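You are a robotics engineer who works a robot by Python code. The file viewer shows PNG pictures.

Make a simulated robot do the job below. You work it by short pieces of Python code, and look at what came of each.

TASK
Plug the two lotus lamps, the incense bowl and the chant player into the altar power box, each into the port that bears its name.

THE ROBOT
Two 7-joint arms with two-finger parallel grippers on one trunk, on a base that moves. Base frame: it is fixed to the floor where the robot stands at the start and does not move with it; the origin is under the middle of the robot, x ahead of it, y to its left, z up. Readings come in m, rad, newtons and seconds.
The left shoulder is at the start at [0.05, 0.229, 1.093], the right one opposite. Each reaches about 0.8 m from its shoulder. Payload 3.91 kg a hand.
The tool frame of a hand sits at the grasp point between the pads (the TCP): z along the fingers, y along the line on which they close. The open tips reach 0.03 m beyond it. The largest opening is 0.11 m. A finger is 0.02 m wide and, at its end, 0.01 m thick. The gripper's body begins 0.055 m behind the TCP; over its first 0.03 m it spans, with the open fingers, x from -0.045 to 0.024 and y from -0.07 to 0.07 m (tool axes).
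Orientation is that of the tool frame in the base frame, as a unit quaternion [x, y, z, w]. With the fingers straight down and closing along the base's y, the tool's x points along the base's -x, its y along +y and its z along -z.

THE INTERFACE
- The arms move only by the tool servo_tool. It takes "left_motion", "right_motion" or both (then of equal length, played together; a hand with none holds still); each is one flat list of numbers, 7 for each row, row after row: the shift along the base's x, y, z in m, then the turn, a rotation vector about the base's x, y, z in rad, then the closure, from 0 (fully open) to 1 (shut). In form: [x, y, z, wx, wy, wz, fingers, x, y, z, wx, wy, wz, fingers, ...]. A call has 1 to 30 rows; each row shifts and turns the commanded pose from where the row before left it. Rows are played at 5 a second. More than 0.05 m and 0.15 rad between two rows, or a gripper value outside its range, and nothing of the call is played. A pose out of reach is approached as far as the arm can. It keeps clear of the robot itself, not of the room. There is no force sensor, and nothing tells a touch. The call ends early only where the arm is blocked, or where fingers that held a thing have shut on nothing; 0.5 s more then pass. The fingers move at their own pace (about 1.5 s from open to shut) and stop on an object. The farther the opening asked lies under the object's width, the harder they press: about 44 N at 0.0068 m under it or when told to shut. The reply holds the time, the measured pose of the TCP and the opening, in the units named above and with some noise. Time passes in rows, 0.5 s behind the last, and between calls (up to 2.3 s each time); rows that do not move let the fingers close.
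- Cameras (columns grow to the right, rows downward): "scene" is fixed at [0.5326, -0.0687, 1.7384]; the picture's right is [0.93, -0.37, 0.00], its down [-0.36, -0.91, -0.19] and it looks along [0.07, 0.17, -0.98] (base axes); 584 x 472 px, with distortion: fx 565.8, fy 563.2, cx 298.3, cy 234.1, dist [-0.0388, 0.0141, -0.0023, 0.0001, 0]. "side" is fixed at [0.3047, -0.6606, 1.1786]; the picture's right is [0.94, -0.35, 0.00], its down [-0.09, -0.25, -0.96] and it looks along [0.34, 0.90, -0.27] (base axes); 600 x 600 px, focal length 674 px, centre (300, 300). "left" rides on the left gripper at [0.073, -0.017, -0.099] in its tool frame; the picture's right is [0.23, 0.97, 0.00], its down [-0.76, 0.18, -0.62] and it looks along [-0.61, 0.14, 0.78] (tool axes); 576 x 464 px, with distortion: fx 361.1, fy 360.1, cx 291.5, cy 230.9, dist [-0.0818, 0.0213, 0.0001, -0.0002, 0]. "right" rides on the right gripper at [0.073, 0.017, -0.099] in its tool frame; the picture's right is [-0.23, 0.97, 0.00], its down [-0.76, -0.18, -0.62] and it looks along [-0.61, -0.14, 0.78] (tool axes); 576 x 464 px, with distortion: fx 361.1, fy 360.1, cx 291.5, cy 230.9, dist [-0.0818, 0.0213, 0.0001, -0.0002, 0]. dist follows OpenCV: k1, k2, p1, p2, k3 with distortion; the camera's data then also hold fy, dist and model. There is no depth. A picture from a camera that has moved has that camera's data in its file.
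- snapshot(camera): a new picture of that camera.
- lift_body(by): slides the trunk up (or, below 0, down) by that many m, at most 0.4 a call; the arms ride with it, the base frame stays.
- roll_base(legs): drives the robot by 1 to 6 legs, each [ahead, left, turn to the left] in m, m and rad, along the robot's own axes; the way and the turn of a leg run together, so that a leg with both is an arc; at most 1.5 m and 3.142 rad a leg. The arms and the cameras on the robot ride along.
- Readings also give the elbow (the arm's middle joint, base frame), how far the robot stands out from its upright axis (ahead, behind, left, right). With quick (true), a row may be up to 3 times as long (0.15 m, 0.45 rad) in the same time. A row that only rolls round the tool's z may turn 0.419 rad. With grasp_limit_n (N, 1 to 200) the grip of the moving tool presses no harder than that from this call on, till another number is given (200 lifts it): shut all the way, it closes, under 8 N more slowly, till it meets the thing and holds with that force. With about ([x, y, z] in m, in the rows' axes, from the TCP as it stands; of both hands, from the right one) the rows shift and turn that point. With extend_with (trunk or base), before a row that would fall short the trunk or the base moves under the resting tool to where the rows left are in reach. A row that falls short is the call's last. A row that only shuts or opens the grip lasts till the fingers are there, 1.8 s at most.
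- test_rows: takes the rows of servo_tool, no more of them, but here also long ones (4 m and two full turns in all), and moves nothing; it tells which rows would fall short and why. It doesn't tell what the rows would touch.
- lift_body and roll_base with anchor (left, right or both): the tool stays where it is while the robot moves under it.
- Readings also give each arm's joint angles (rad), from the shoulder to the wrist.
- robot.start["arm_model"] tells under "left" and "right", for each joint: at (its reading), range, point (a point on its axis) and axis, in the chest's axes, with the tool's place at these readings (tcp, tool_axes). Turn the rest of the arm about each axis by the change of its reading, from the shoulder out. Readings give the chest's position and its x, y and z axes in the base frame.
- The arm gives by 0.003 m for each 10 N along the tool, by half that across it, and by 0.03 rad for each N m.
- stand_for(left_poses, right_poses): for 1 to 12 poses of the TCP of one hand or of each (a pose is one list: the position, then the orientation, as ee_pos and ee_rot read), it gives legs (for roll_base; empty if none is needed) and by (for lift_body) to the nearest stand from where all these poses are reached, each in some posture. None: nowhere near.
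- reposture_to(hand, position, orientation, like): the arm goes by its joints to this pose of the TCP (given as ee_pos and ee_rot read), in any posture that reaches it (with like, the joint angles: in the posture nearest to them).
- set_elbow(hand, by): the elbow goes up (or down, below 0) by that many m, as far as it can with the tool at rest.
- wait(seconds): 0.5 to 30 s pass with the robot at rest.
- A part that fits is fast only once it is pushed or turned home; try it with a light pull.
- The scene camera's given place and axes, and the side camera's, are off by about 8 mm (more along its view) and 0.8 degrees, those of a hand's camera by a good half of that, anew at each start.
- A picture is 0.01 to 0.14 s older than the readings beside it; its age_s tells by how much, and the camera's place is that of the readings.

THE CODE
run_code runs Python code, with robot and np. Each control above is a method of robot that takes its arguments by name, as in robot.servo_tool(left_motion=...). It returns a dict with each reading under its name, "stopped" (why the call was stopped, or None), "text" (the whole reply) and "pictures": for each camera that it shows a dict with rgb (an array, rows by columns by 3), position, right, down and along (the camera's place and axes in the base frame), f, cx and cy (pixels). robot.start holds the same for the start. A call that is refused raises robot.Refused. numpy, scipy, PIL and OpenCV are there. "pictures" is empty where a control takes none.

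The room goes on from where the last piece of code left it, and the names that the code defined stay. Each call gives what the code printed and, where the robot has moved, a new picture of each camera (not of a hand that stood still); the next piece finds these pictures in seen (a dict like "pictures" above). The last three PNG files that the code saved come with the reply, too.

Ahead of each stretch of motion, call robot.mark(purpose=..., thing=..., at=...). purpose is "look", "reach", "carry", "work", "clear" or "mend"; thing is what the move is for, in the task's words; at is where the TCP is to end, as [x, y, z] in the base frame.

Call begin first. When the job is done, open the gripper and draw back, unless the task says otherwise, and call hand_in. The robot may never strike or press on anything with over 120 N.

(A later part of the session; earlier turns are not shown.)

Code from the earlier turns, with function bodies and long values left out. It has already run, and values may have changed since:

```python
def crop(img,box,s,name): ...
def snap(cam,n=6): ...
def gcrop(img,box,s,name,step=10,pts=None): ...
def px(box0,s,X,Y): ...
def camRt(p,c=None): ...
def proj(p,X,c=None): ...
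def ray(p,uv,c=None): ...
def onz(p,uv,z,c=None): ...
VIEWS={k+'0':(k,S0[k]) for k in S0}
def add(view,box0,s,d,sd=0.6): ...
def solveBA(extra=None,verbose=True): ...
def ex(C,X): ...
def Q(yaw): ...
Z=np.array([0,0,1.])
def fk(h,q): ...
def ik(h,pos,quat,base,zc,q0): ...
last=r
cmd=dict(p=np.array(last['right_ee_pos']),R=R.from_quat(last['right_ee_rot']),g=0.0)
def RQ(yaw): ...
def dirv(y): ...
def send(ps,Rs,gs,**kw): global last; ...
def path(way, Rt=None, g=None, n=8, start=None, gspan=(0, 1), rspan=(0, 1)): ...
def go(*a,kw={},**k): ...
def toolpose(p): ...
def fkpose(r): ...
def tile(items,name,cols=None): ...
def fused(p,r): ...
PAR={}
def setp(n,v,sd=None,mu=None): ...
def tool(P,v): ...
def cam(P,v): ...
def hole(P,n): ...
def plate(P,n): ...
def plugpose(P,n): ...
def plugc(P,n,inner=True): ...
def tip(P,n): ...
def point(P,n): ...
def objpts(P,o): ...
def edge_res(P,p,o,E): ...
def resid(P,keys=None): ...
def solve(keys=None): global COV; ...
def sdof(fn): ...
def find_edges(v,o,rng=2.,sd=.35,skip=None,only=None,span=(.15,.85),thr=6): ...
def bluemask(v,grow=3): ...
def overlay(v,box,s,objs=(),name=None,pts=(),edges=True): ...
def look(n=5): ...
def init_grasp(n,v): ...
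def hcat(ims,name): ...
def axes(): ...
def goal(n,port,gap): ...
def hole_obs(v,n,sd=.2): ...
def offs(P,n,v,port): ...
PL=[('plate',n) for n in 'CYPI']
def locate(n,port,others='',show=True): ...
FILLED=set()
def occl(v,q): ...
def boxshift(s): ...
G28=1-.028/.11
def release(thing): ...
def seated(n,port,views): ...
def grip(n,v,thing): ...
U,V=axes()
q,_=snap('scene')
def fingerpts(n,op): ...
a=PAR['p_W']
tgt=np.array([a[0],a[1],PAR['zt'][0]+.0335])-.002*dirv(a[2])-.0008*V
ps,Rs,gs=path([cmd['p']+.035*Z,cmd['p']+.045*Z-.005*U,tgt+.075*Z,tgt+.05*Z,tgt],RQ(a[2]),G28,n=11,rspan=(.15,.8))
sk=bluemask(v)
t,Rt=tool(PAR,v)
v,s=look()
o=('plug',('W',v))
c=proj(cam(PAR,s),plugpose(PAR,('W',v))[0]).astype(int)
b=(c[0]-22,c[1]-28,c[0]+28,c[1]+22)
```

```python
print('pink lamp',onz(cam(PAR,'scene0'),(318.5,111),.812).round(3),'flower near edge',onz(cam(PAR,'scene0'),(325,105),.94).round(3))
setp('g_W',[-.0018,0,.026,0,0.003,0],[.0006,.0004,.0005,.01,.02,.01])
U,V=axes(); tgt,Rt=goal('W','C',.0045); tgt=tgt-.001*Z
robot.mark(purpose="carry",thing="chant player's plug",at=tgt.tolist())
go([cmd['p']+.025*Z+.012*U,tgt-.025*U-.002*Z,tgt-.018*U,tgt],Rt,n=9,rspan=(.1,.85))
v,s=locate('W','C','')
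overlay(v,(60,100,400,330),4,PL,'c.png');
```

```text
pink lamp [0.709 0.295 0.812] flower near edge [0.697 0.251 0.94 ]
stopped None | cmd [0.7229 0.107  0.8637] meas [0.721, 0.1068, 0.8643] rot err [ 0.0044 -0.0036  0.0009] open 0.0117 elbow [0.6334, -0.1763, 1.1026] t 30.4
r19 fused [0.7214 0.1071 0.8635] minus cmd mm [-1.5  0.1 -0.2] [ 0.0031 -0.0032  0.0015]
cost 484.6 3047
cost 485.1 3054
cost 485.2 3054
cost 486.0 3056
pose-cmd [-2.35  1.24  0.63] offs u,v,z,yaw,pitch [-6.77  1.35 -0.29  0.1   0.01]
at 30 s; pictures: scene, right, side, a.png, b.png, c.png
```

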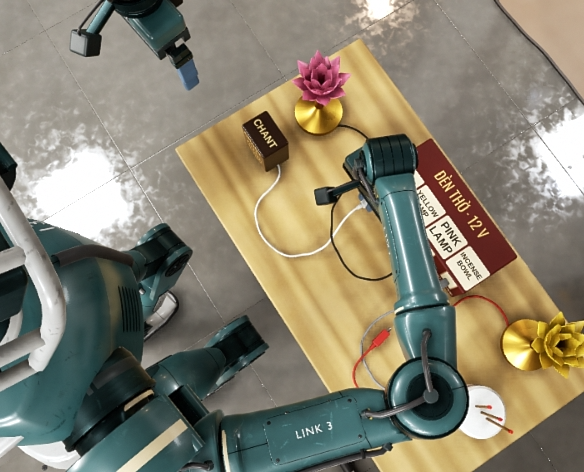

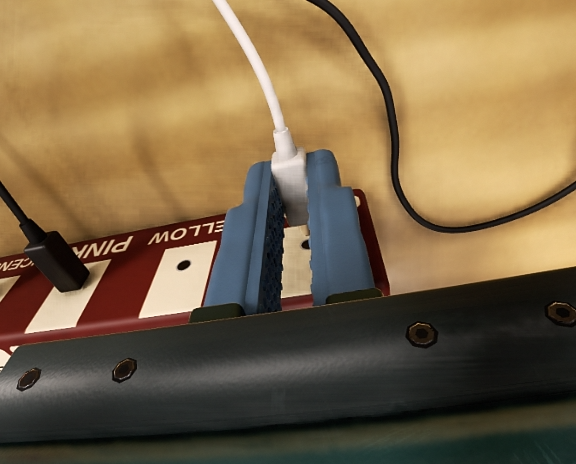

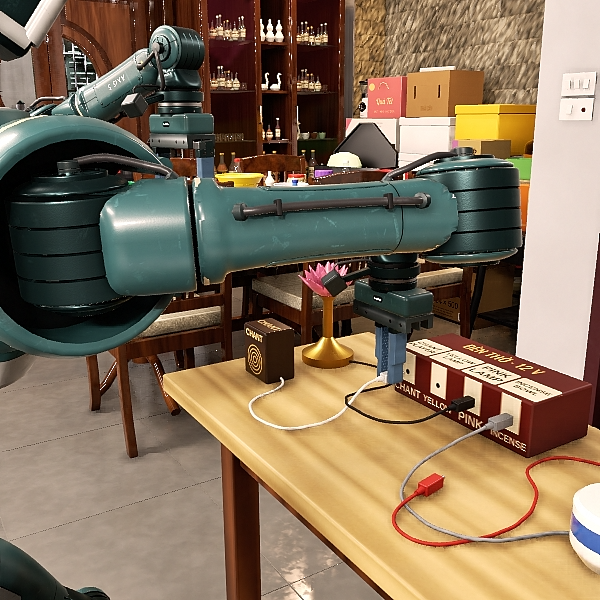

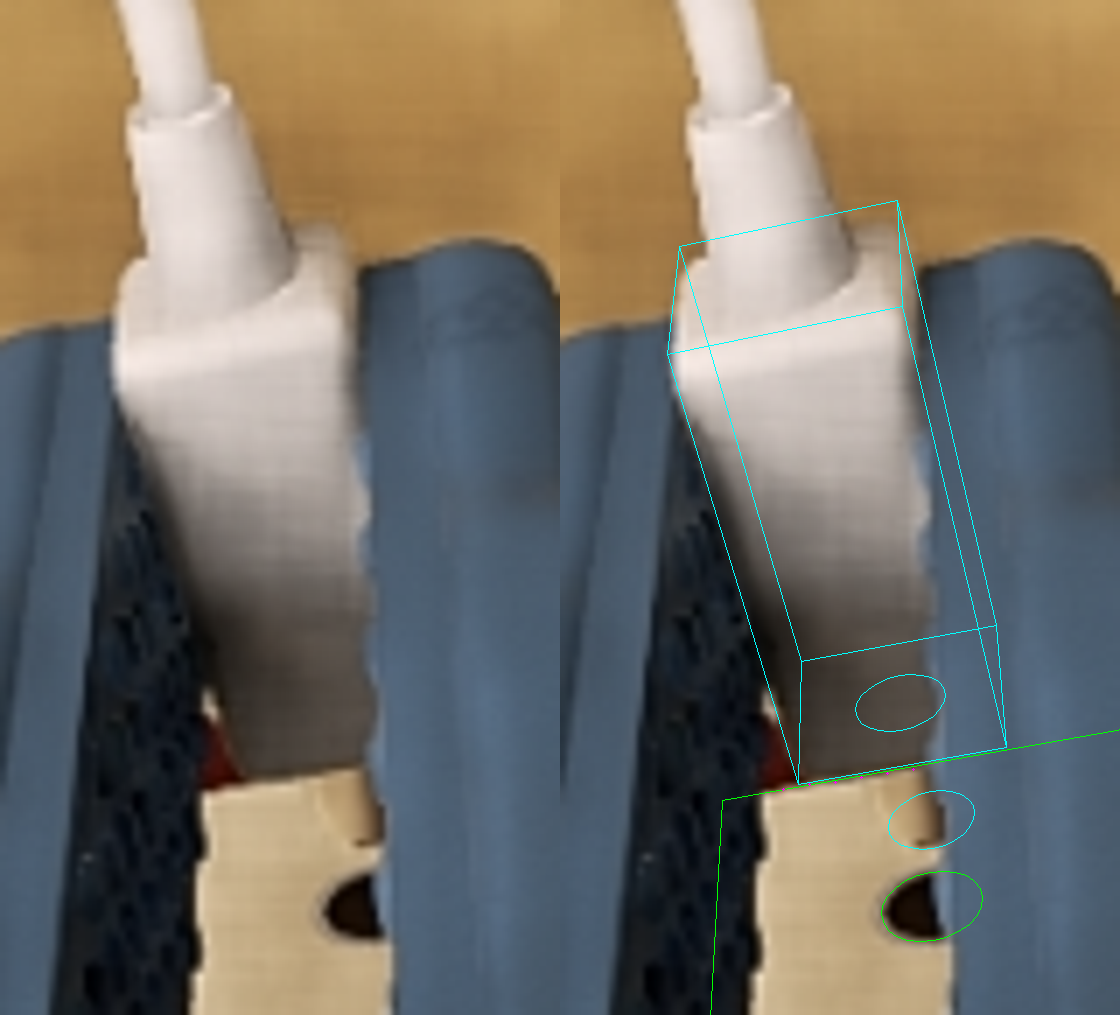

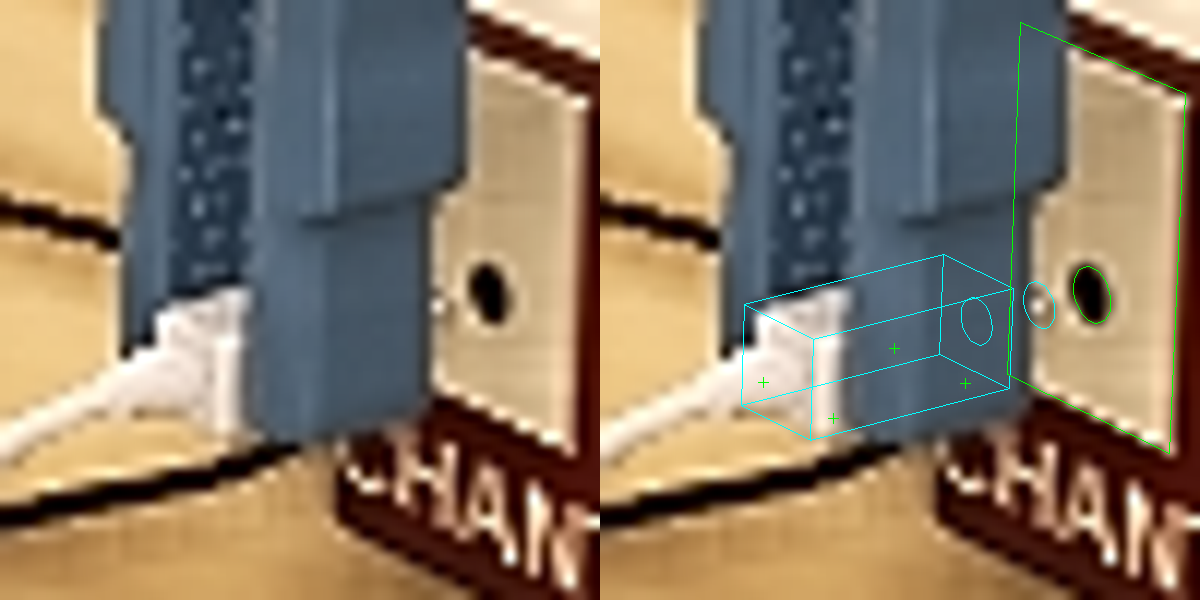

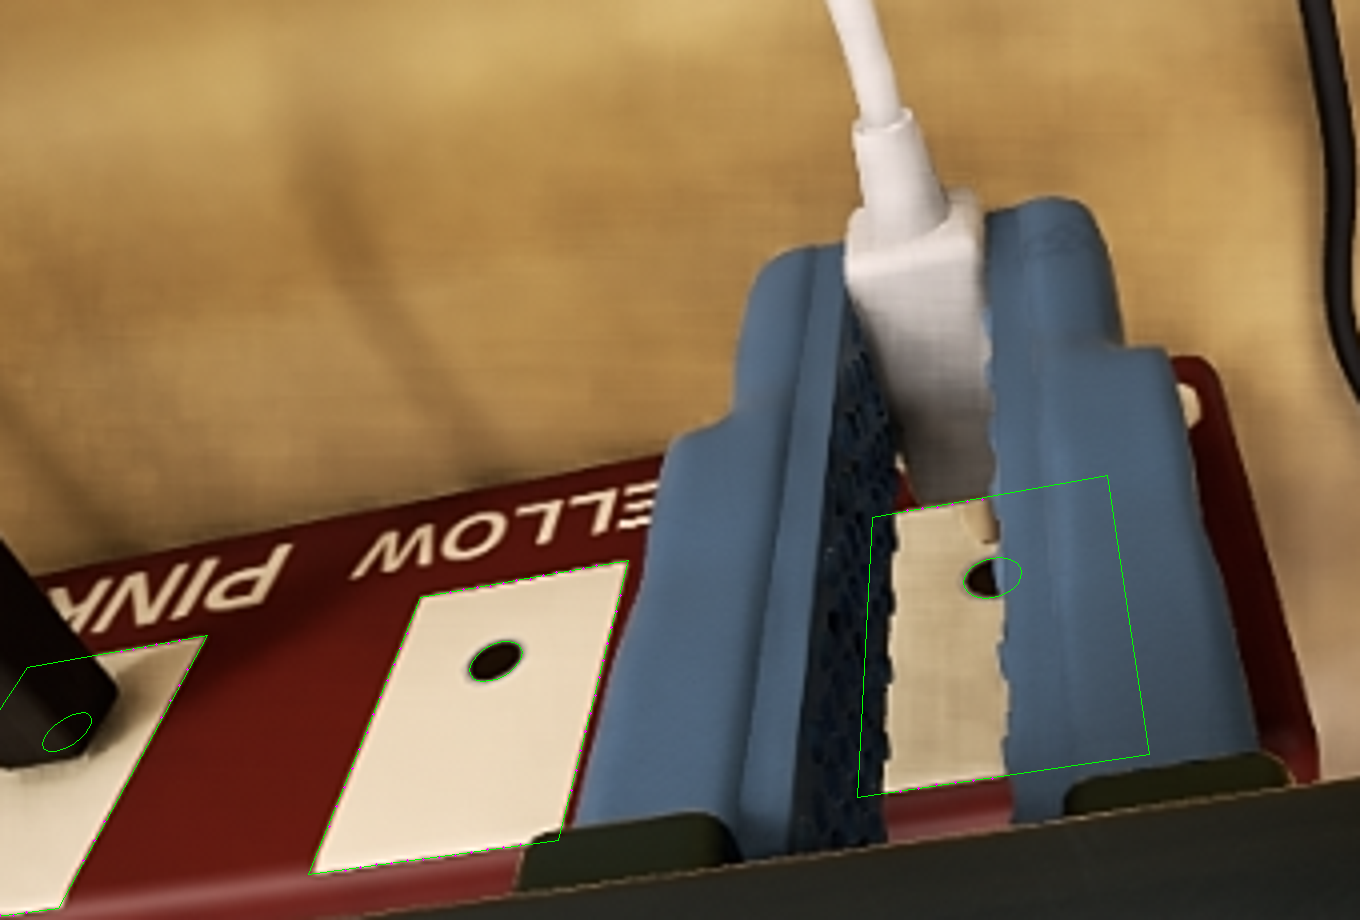

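```python
seated('K','P',[v,s])
p0=cmd['p']-.0013*V+.0005*Z
robot.mark(purpose="work",thing="chant player's plug",at=(p0+.015*U).tolist())
send([p0+d*U for d in (.0025,.0055,.0083,.011)],[cmd['R']]*4,[1.]*4)
v,s=locate('W','C',''); boxshift(s)
```

```text
cost 502.1 3150
cost 498.9 3149
K centre from hole [-15.068   -0.1538   0.0202   0.3196   0.5751] [0.1441 0.1832 0.1584 0.9544 0.7929]
stopped None | cmd [0.734  0.1079 0.8642] meas [0.7293, 0.1073, 0.865] rot err [ 0.0042 -0.0016  0.0029] open 0.0117 elbow [0.6355, -0.1727, 1.1017] t 31.6
r20 fused [0.7292 0.1083 0.8642] minus cmd mm [-4.8  0.4 -0.1] [ 0.0035 -0.      0.0029]
cost 530.3 3243
cost 512.5 3242
cost 506.2 3241
cost 507.3 3243
pose-cmd [-4.75  1.5   1.23] offs u,v,z,yaw,pitch [ 1.76  0.36  0.74  0.17 -0.14]
box shift px [0.02 0.05] 0.997
at 32 s; pictures: scene, right, side, a.png, b.png
```

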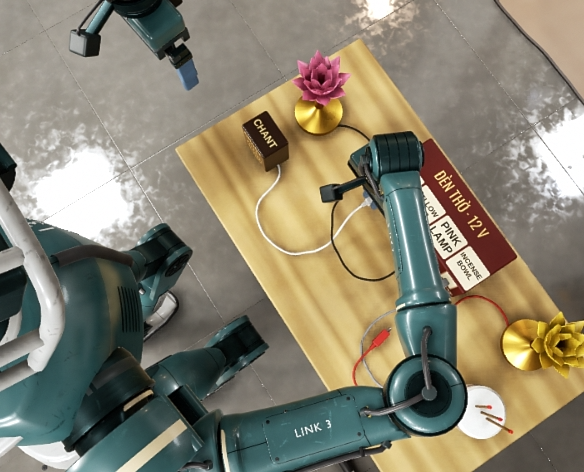

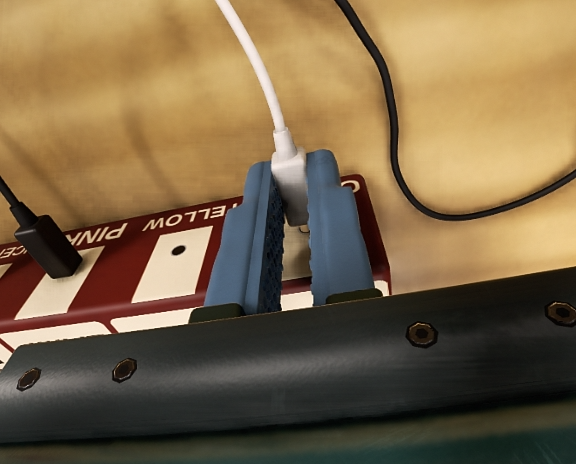

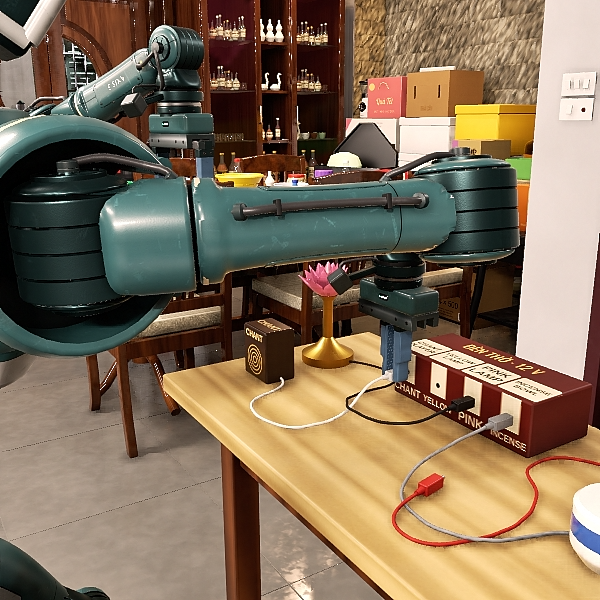

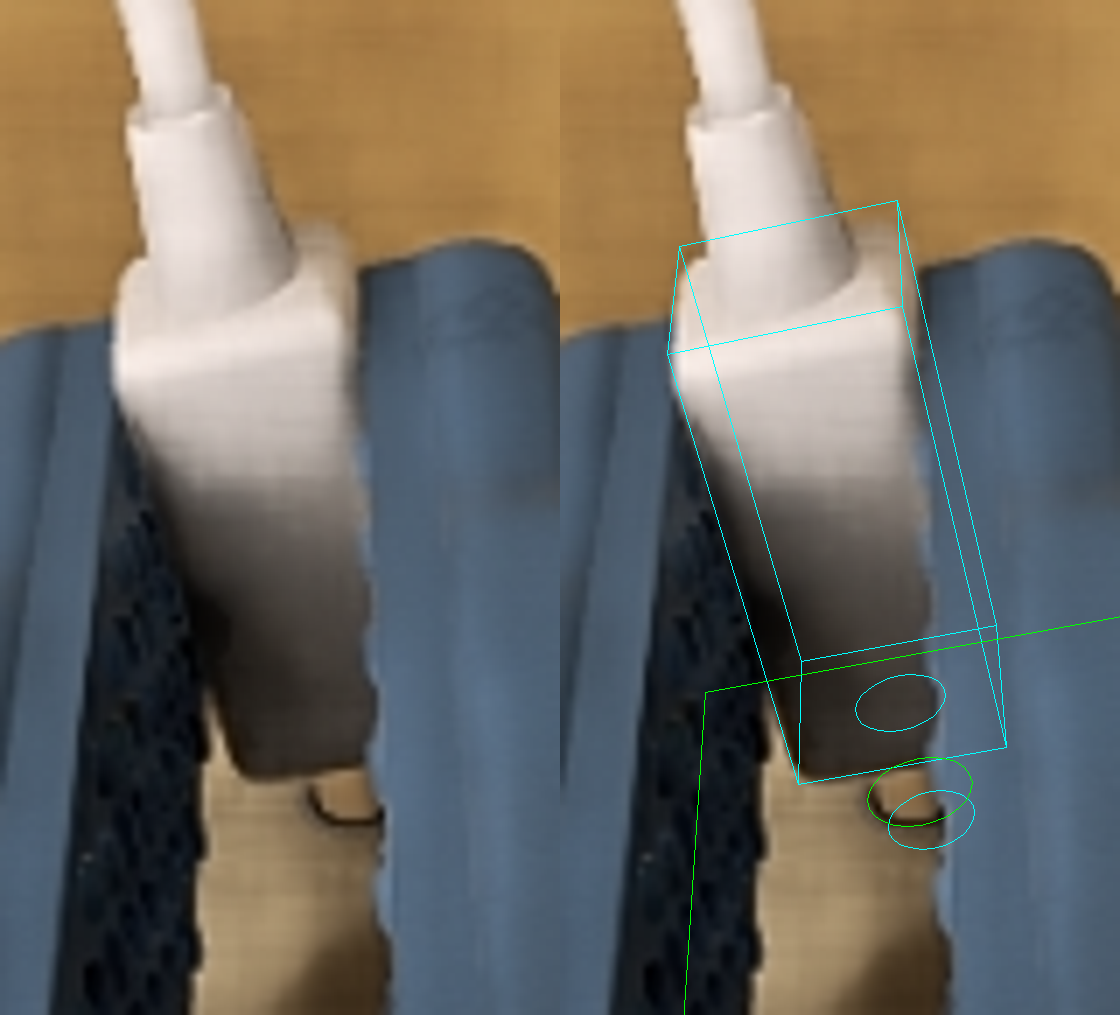

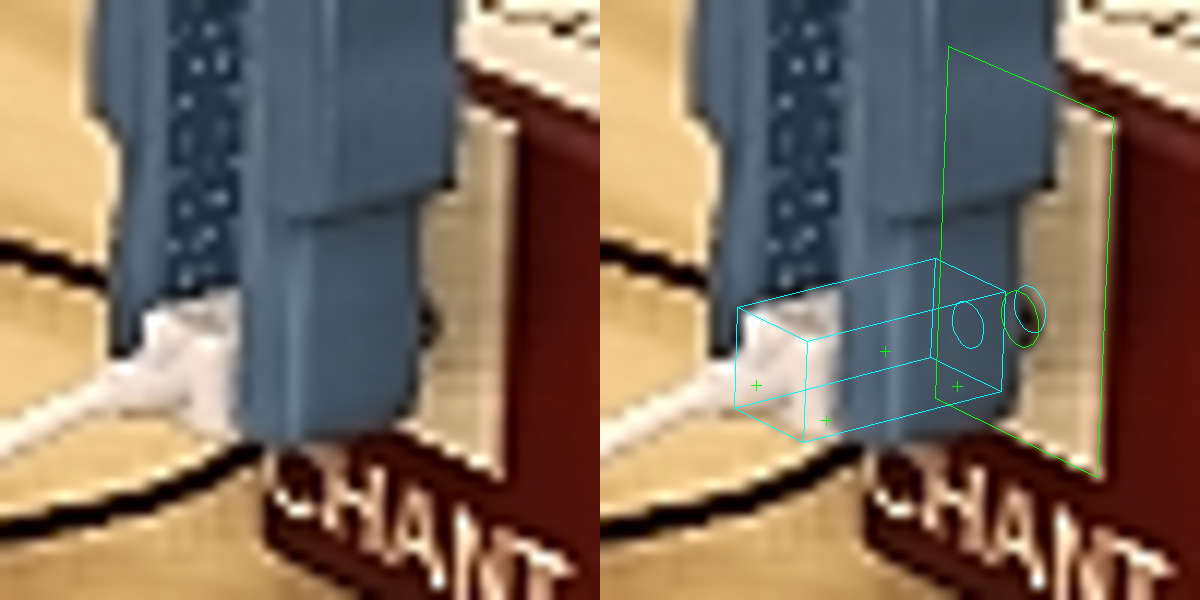

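```python
p0=cmd['p'].copy(); D=.0122*U-.0009*Z-.0002*V
send([p0+f*D for f in (.2,.45,.7,.9,1)],[cmd['R']]*5,[1.]*5)
v,s=locate('W','C','',show=False); boxshift(s); print(last['chest axes'][2])
overlay(v,(255,115,335,260),5,[('plug',('W',v))]+PL,'a.png');
```

```text
stopped None | cmd [0.746  0.1101 0.8633] meas [0.7366, 0.1102, 0.8656] rot err [-0.0012  0.0119  0.0049] open 0.0117 elbow [0.6339, -0.1671, 1.1017] t 32.9
r21 fused [0.7357 0.1094 0.8652] minus cmd mm [-10.3  -0.7   1.8] [-0.0011  0.0128  0.0044]
cost 533.3 3336
cost 520.4 3335
cost 514.0 3334
cost 515.4 3336
pose-cmd [-10.16   1.6    2.18] offs u,v,z,yaw,pitch [ 8.21  0.25  0.46  0.25 -0.9 ]
box shift px [-0.04  0.01] 0.998
[-0.0018, -0.0003, 1.0]
at 33 s; pictures: scene, right, side, a.png
```

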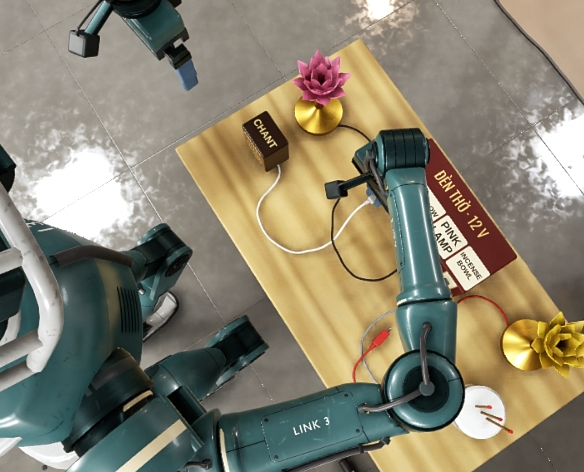

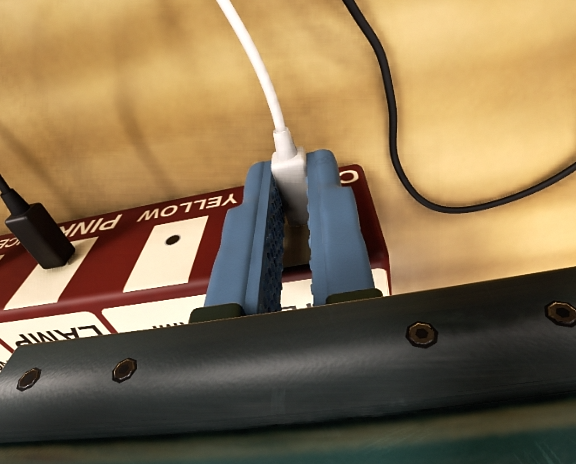

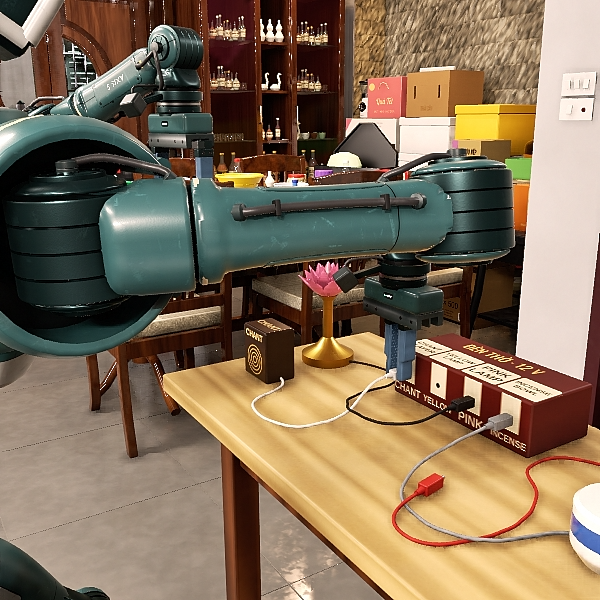

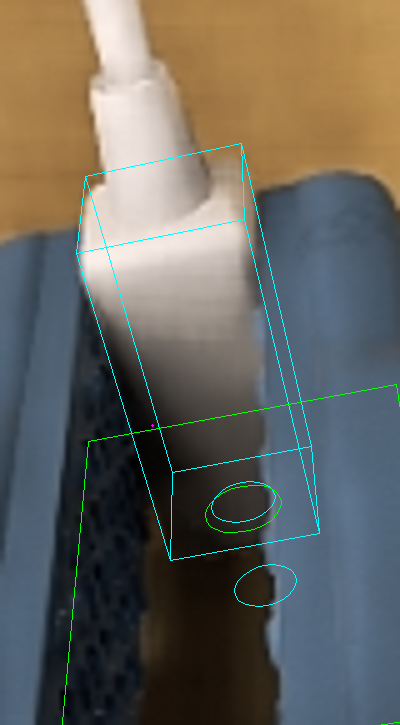

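```python
tgt=cmd['p']-.0102*U+.0011*Z
robot.mark(purpose="work",thing="chant player's plug",at=tgt.tolist())
go([tgt],n=3)
v,s=locate('W','C','',show=False); boxshift(s); print(last['chest axes'][2])
q,_=snap('scene'); VIEWS['c22']=('scene',q)
hcat([overlay('c16',(340,295,430,405),7,[('plug','R')],pts=fingerpts('R',.026)),overlay('c22',(340,295,430,405),7,[('plug','R')],pts=fingerpts('R',.026))],'a.png')
overlay(s,(375,410,555,560),7,[('plug','R')],'b.png',pts=fingerpts('R',.026));
```

```text
stopped None | cmd [0.736  0.1081 0.8644] meas [0.7361, 0.11, 0.8652] rot err [ 0.0089 -0.0092  0.0029] open 0.0117 elbow [0.6348, -0.1733, 1.1025] t 33.7
r22 fused [0.7358 0.1095 0.8649] minus cmd mm [-0.2  1.4  0.4] [ 0.0091 -0.0081  0.0039]
cost 570.4 3430
cost 529.7 3429
cost 528.8 3429
cost 529.8 3431
pose-cmd [-0.51  1.46  0.73] offs u,v,z,yaw,pitch [8.23 0.26 0.67 0.29 0.35]
box shift px [-0.05  0.02] 0.997
[0.0006, 0.0005, 1.0]
at 34 s; pictures: scene, side, a.png, b.png
```

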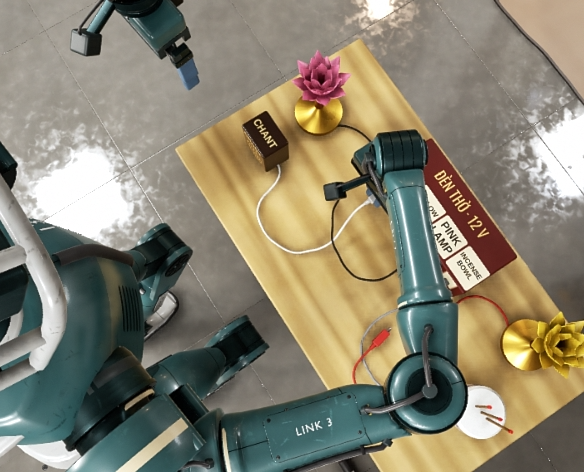

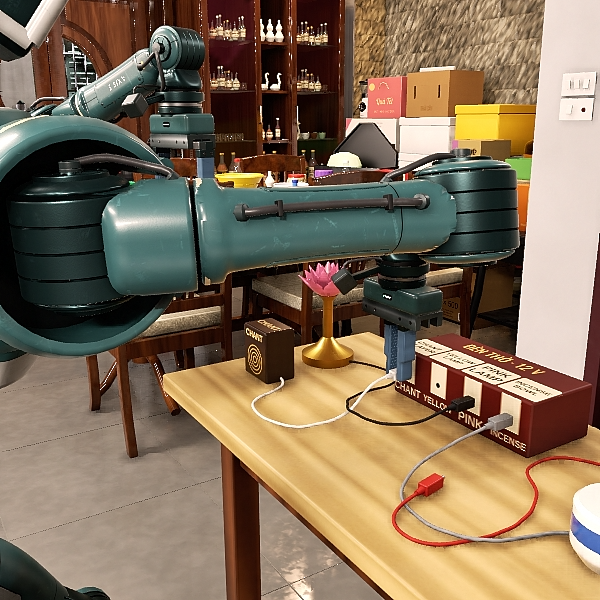

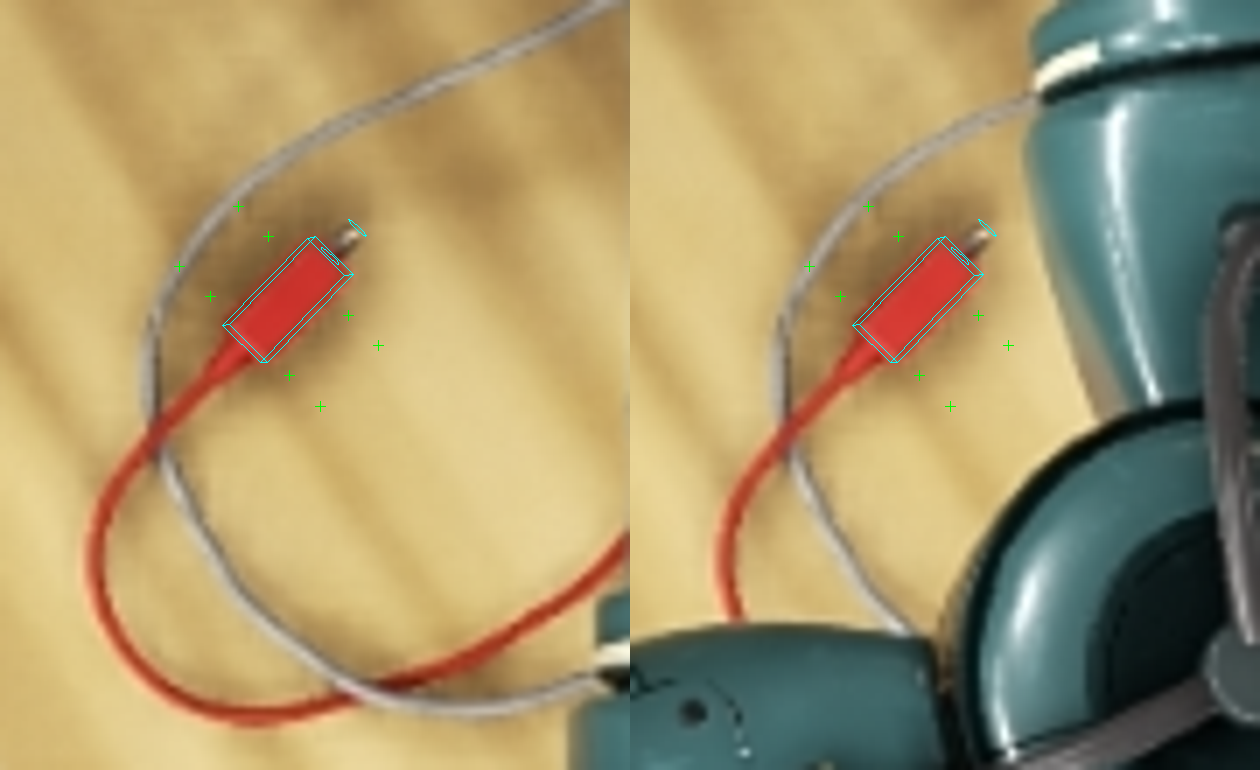

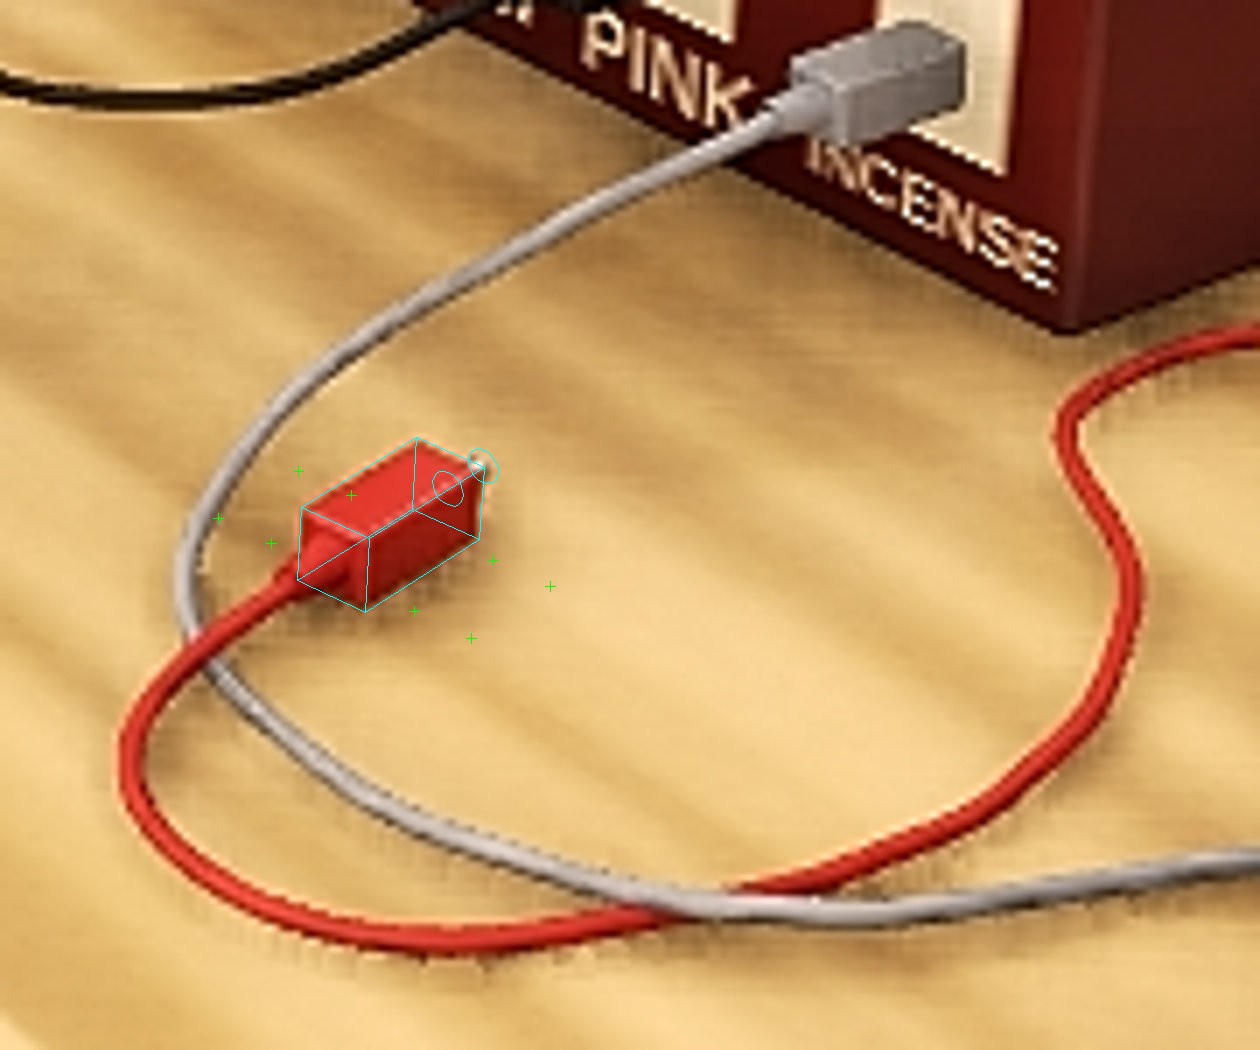

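```python
FILLED.add('C')
release("chant player's plug")
cmd['p']=tool(PAR,v)[0].copy()
a=PAR['p_R']; tgt=np.array([a[0],a[1],PAR['zt'][0]+.052])-.002*dirv(a[2])-.001*V
robot.mark(purpose="reach",thing="yellow lotus lamp's plug",at=[float(tgt[0]),float(tgt[1]),.831])
ps,Rs,gs=path([cmd['p']+.04*Z,cmd['p']+.05*Z-.01*U,tgt+.06*Z,tgt+.04*Z,tgt],RQ(a[2]),G28,n=14,rspan=(.15,.85))
print(np.array(ps).round(3))
send(ps,Rs,gs)
v,s=look(); sk=bluemask(v)
for rng in (5,3,2):
    find_edges(v,('plug','R'),rng,.4,sk); solve(['t_'+v])
t,Rt=tool(PAR,v); print(PAR['t_'+v].round(4),t,Rt.T@(plugpose(PAR,'R')[0]-t))
overlay(v,(205,80,385,240),6,[('plug','R')],'a.png',pts=fingerpts('R',.028));
```

```text
stopped None | cmd [0.7377 0.1085 0.8644] meas [0.7351, 0.1079, 0.8642] rot err [0.006  0.0006 0.0029] open 0.0274 elbow [0.6344, -0.1716, 1.1023] t 34.4
[[ 0.735  0.109  0.874]
 [ 0.732  0.105  0.887]
 [ 0.726  0.091  0.897]
 [ 0.718  0.071  0.902]
 [ 0.71   0.048  0.905]
 [ 0.701  0.023  0.906]
 [ 0.692 -0.002  0.905]
 [ 0.683 -0.028  0.903]
 [ 0.674 -0.052  0.9  ]
 [ 0.667 -0.075  0.894]
 [ 0.66  -0.094  0.886]
 [ 0.656 -0.107  0.874]
 [ 0.655 -0.111  0.86 ]
 [ 0.655 -0.111  0.851]]
stopped None | cmd [ 0.6549 -0.1109  0.8515] meas [0.6569, -0.1147, 0.8527] rot err [0.002  0.0004 0.0021] open 0.0274 elbow [0.5214, -0.3792, 1.0954] t 37.6
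r23 fused [ 0.6565 -0.1135  0.8523] minus cmd mm [ 1.6 -2.6  0.8] [ 0.003  -0.0005  0.0021]
cost 544.8 3480
cost 545.5 3480
cost 536.6 3477
[ 0.0006  0.0006  0.0002  0.0001 -0.0001 -0.0001] [ 0.65706486 -0.11288607  0.85251164] [-0.00092995  0.0035413   0.04690716]
at 38 s; pictures: scene, right, side, a.png
```

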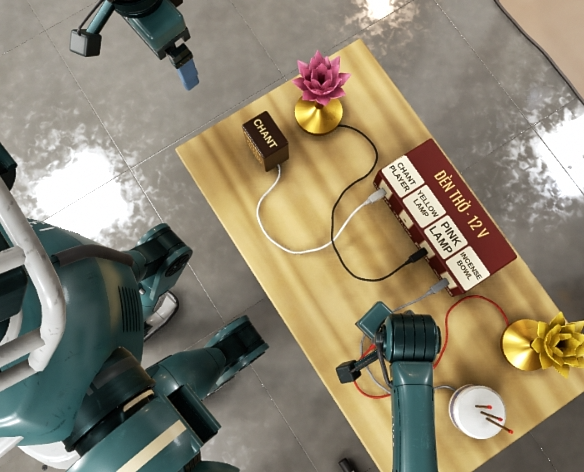

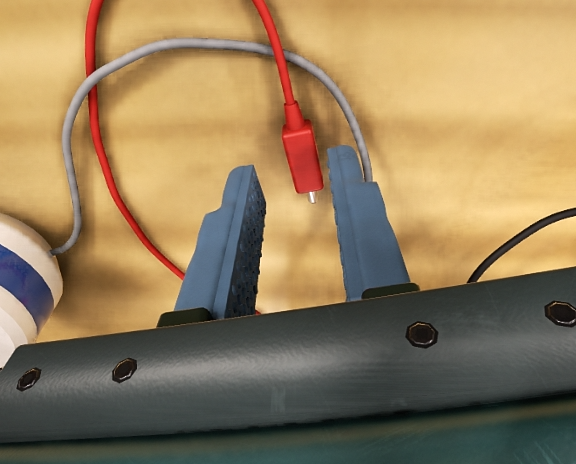

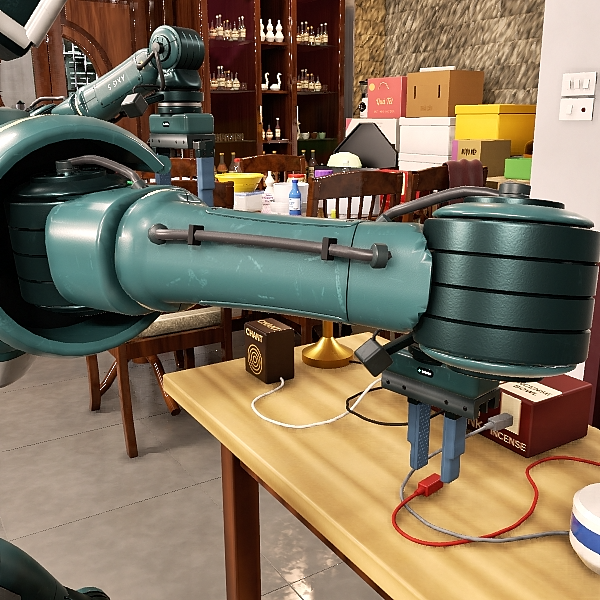

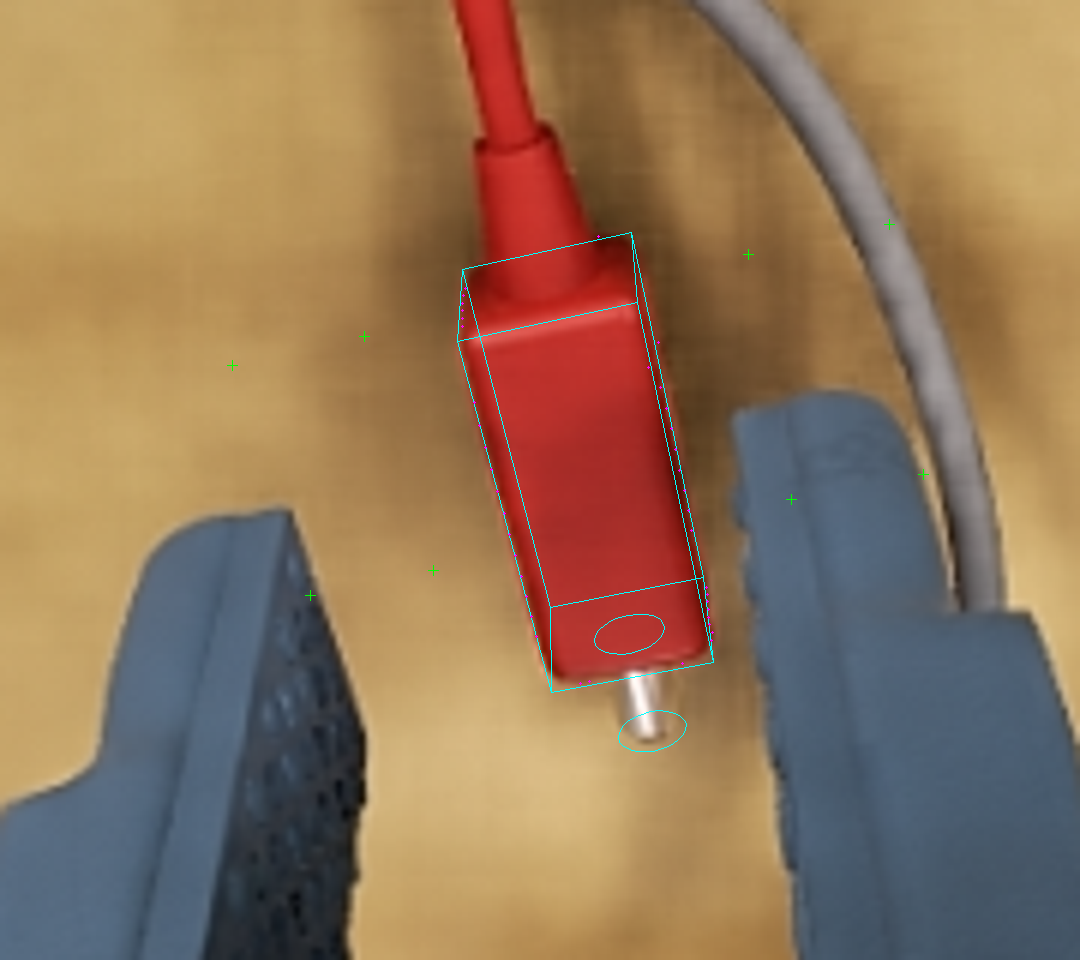

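```python
cmd['p']=tool(PAR,v)[0].copy(); tp,Rp=plugpose(PAR,'R'); yaw=PAR['p_R'][2]; tgt=tp-.002*dirv(yaw)+.0257*Z-.0003*V
robot.mark(purpose="reach",thing="yellow lotus lamp's plug",at=tgt.tolist())
ps,Rs,gs=path([tgt+.012*Z,tgt],RQ(yaw),1-.021/.11,n=4,gspan=(0,.15))
send(ps+[ps[-1]],Rs+[Rs[-1]],gs+[1.0])
v,s=look()
init_grasp('R',v); o=('plug',('R',v))
hcat([overlay(v,(255,115,335,260),7),overlay(v,(255,115,335,260),7,[o])],'a.png')
c=proj(cam(PAR,s),plugpose(PAR,('R',v))[0]).astype(int); b=(c[0]-25,c[1]-28,c[0]+25,c[1]+22)
hcat([overlay(s,b,12),overlay(s,b,12,[o],pts=[point(PAR,('f',v,.0115,a,b_)) for a in(1,-1) for b_ in (1,-1)])],'b.png')
```

```text
stopped None | cmd [ 0.6548 -0.1102  0.8313] meas [0.6528, -0.11, 0.8317] rot err [0.002  0.0004 0.0021] open 0.0116 elbow [0.525, -0.3746, 1.0896] t 39.3
r24 fused [ 0.6529 -0.11    0.8307] minus cmd mm [-1.9  0.2 -0.7] [ 0.0029 -0.0001  0.0019]
grasp prior [-0.0037 -0.0007  0.025 ] [-0.0026  0.0013 -0.0019]
at 39 s; pictures: scene, right, side, a.png, b.png
```

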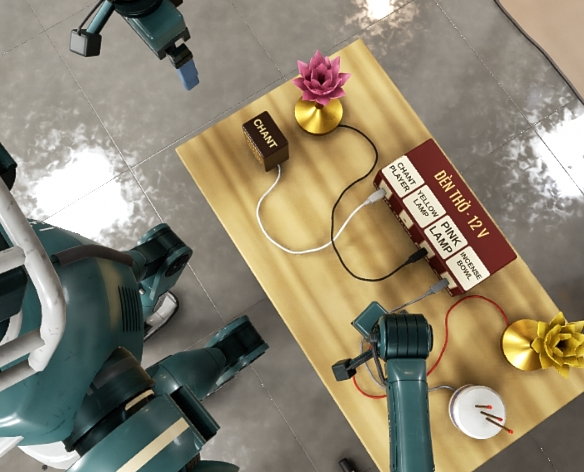

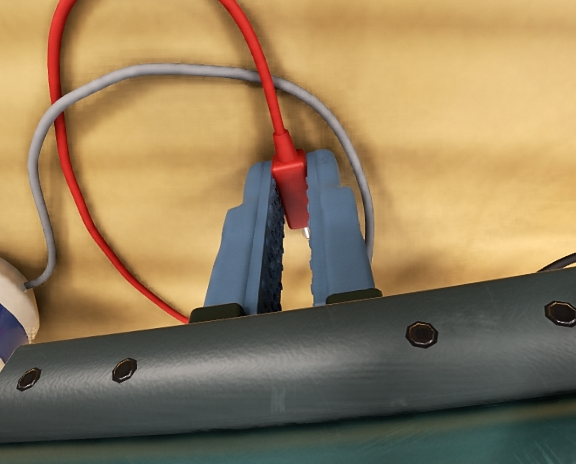

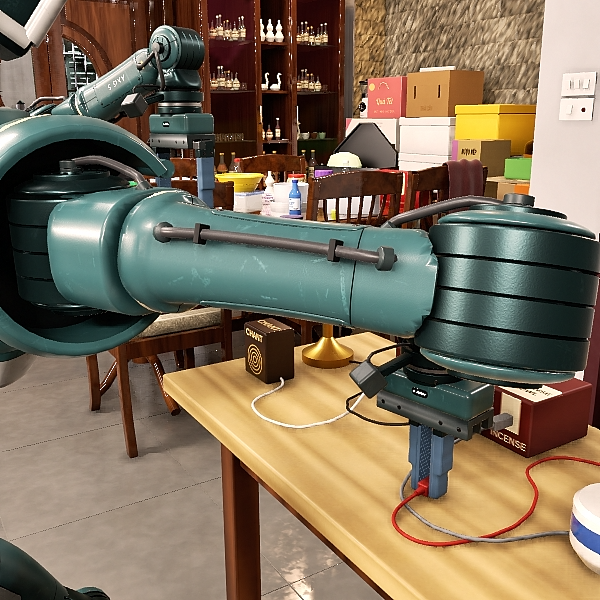

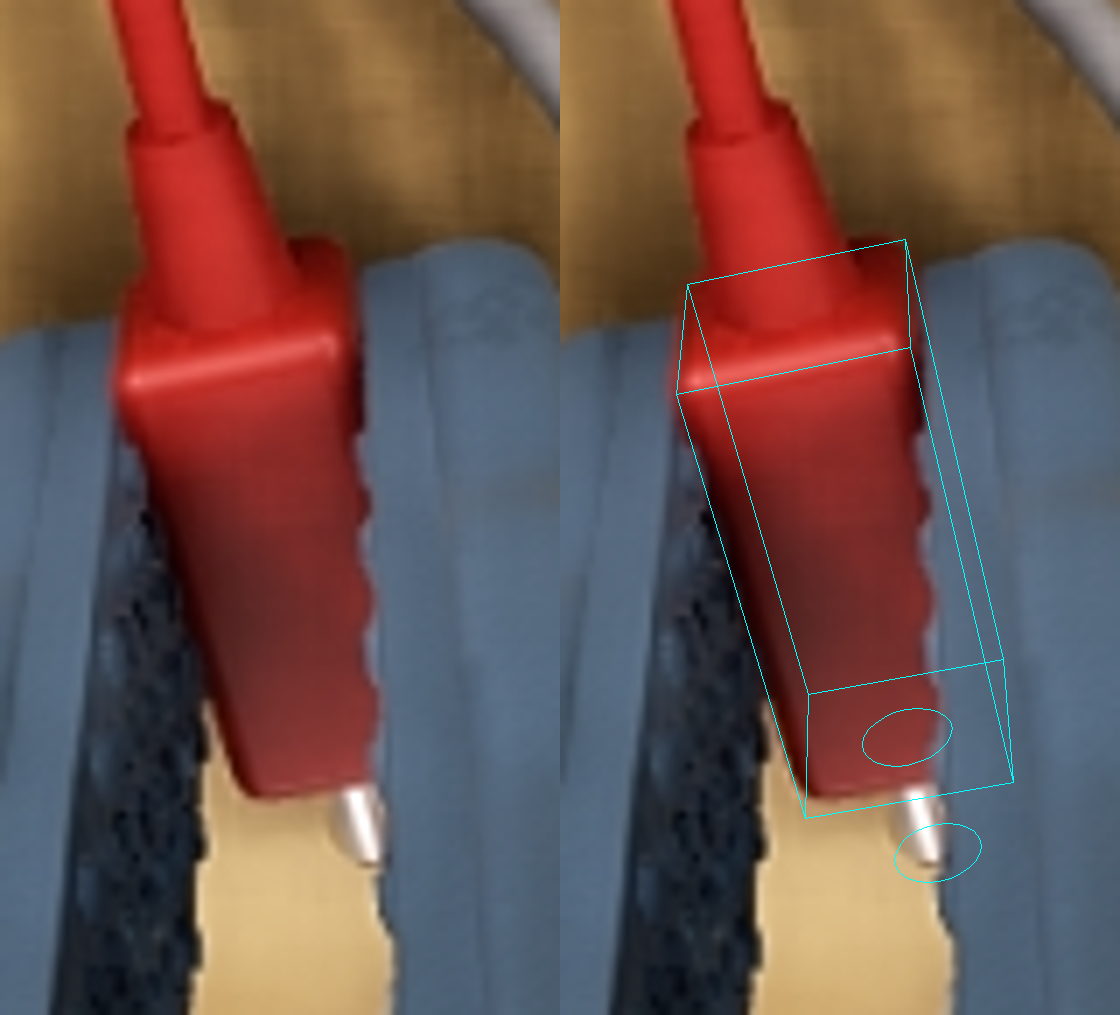

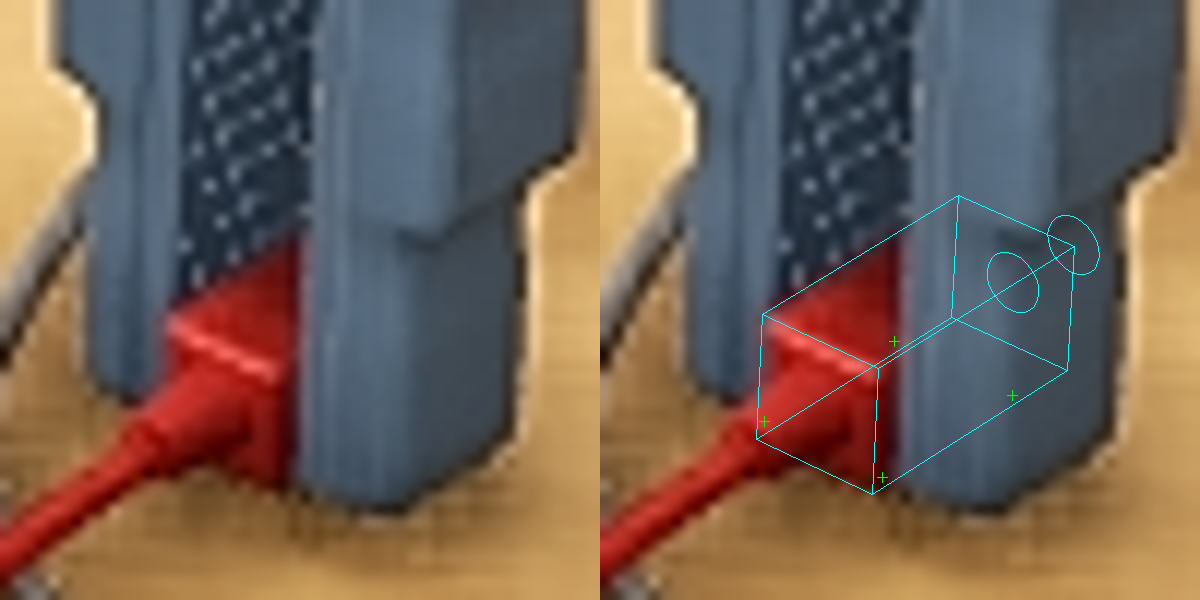

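```python
setp('g_R',[-.0022,0,.025,0,0,0],[.0006,.0004,.0005,.01,.02,.01])
U,V=axes(); tgt,Rt=goal('R','Y',.004); tgt=tgt-.0005*Z-.001*V
robot.mark(purpose="carry",thing="yellow lotus lamp's plug",at=tgt.tolist())
ps,Rs,gs=path([cmd['p']+.06*Z,cmd['p']+.065*Z+.05*V+.01*U,tgt-.075*U+.025*Z,tgt-.04*U,tgt],Rt,n=14,rspan=(.3,.85))
print(((np.array(ps)-hole(PAR,'Y')-.03*Z)@np.array([U,V,Z]).T).round(3))
send(ps,Rs,gs)
v,s=locate('R','Y','')
overlay(v,(120,130,540,330),3,PL,'c.png');
```

```text
[[-0.14  -0.139 -0.03 ]
 [-0.139 -0.137 -0.019]
 [-0.138 -0.131 -0.006]
 [-0.134 -0.118  0.006]
 [-0.129 -0.1    0.013]
 [-0.123 -0.081  0.016]
 [-0.114 -0.061  0.017]
 [-0.104 -0.041  0.014]
 [-0.092 -0.025  0.01 ]
 [-0.078 -0.012  0.005]
 [-0.063 -0.005 -0.   ]
 [-0.048 -0.002 -0.004]
 [-0.037 -0.001 -0.005]
 [-0.03  -0.001 -0.005]]
stopped None | cmd [0.735  0.0472 0.8632] meas [0.7329, 0.0476, 0.8617] rot err [0.006  0.0006 0.0029] open 0.0116 elbow [0.622, -0.2304, 1.1046] t 42.6
r25 fused [0.7323 0.0469 0.8621] minus cmd mm [-2.7 -0.3 -1.1] [0.0062 0.0015 0.0033]
cost 579.4 3600
cost 565.9 3599
cost 560.0 3598
cost 560.0 3598
pose-cmd [-3.13 -0.08 -1.01] offs u,v,z,yaw,pitch [-7.16 -0.75 -1.53  0.36 -0.05]
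at 43 s; pictures: scene, right, side, a.png, b.png, c.png
```

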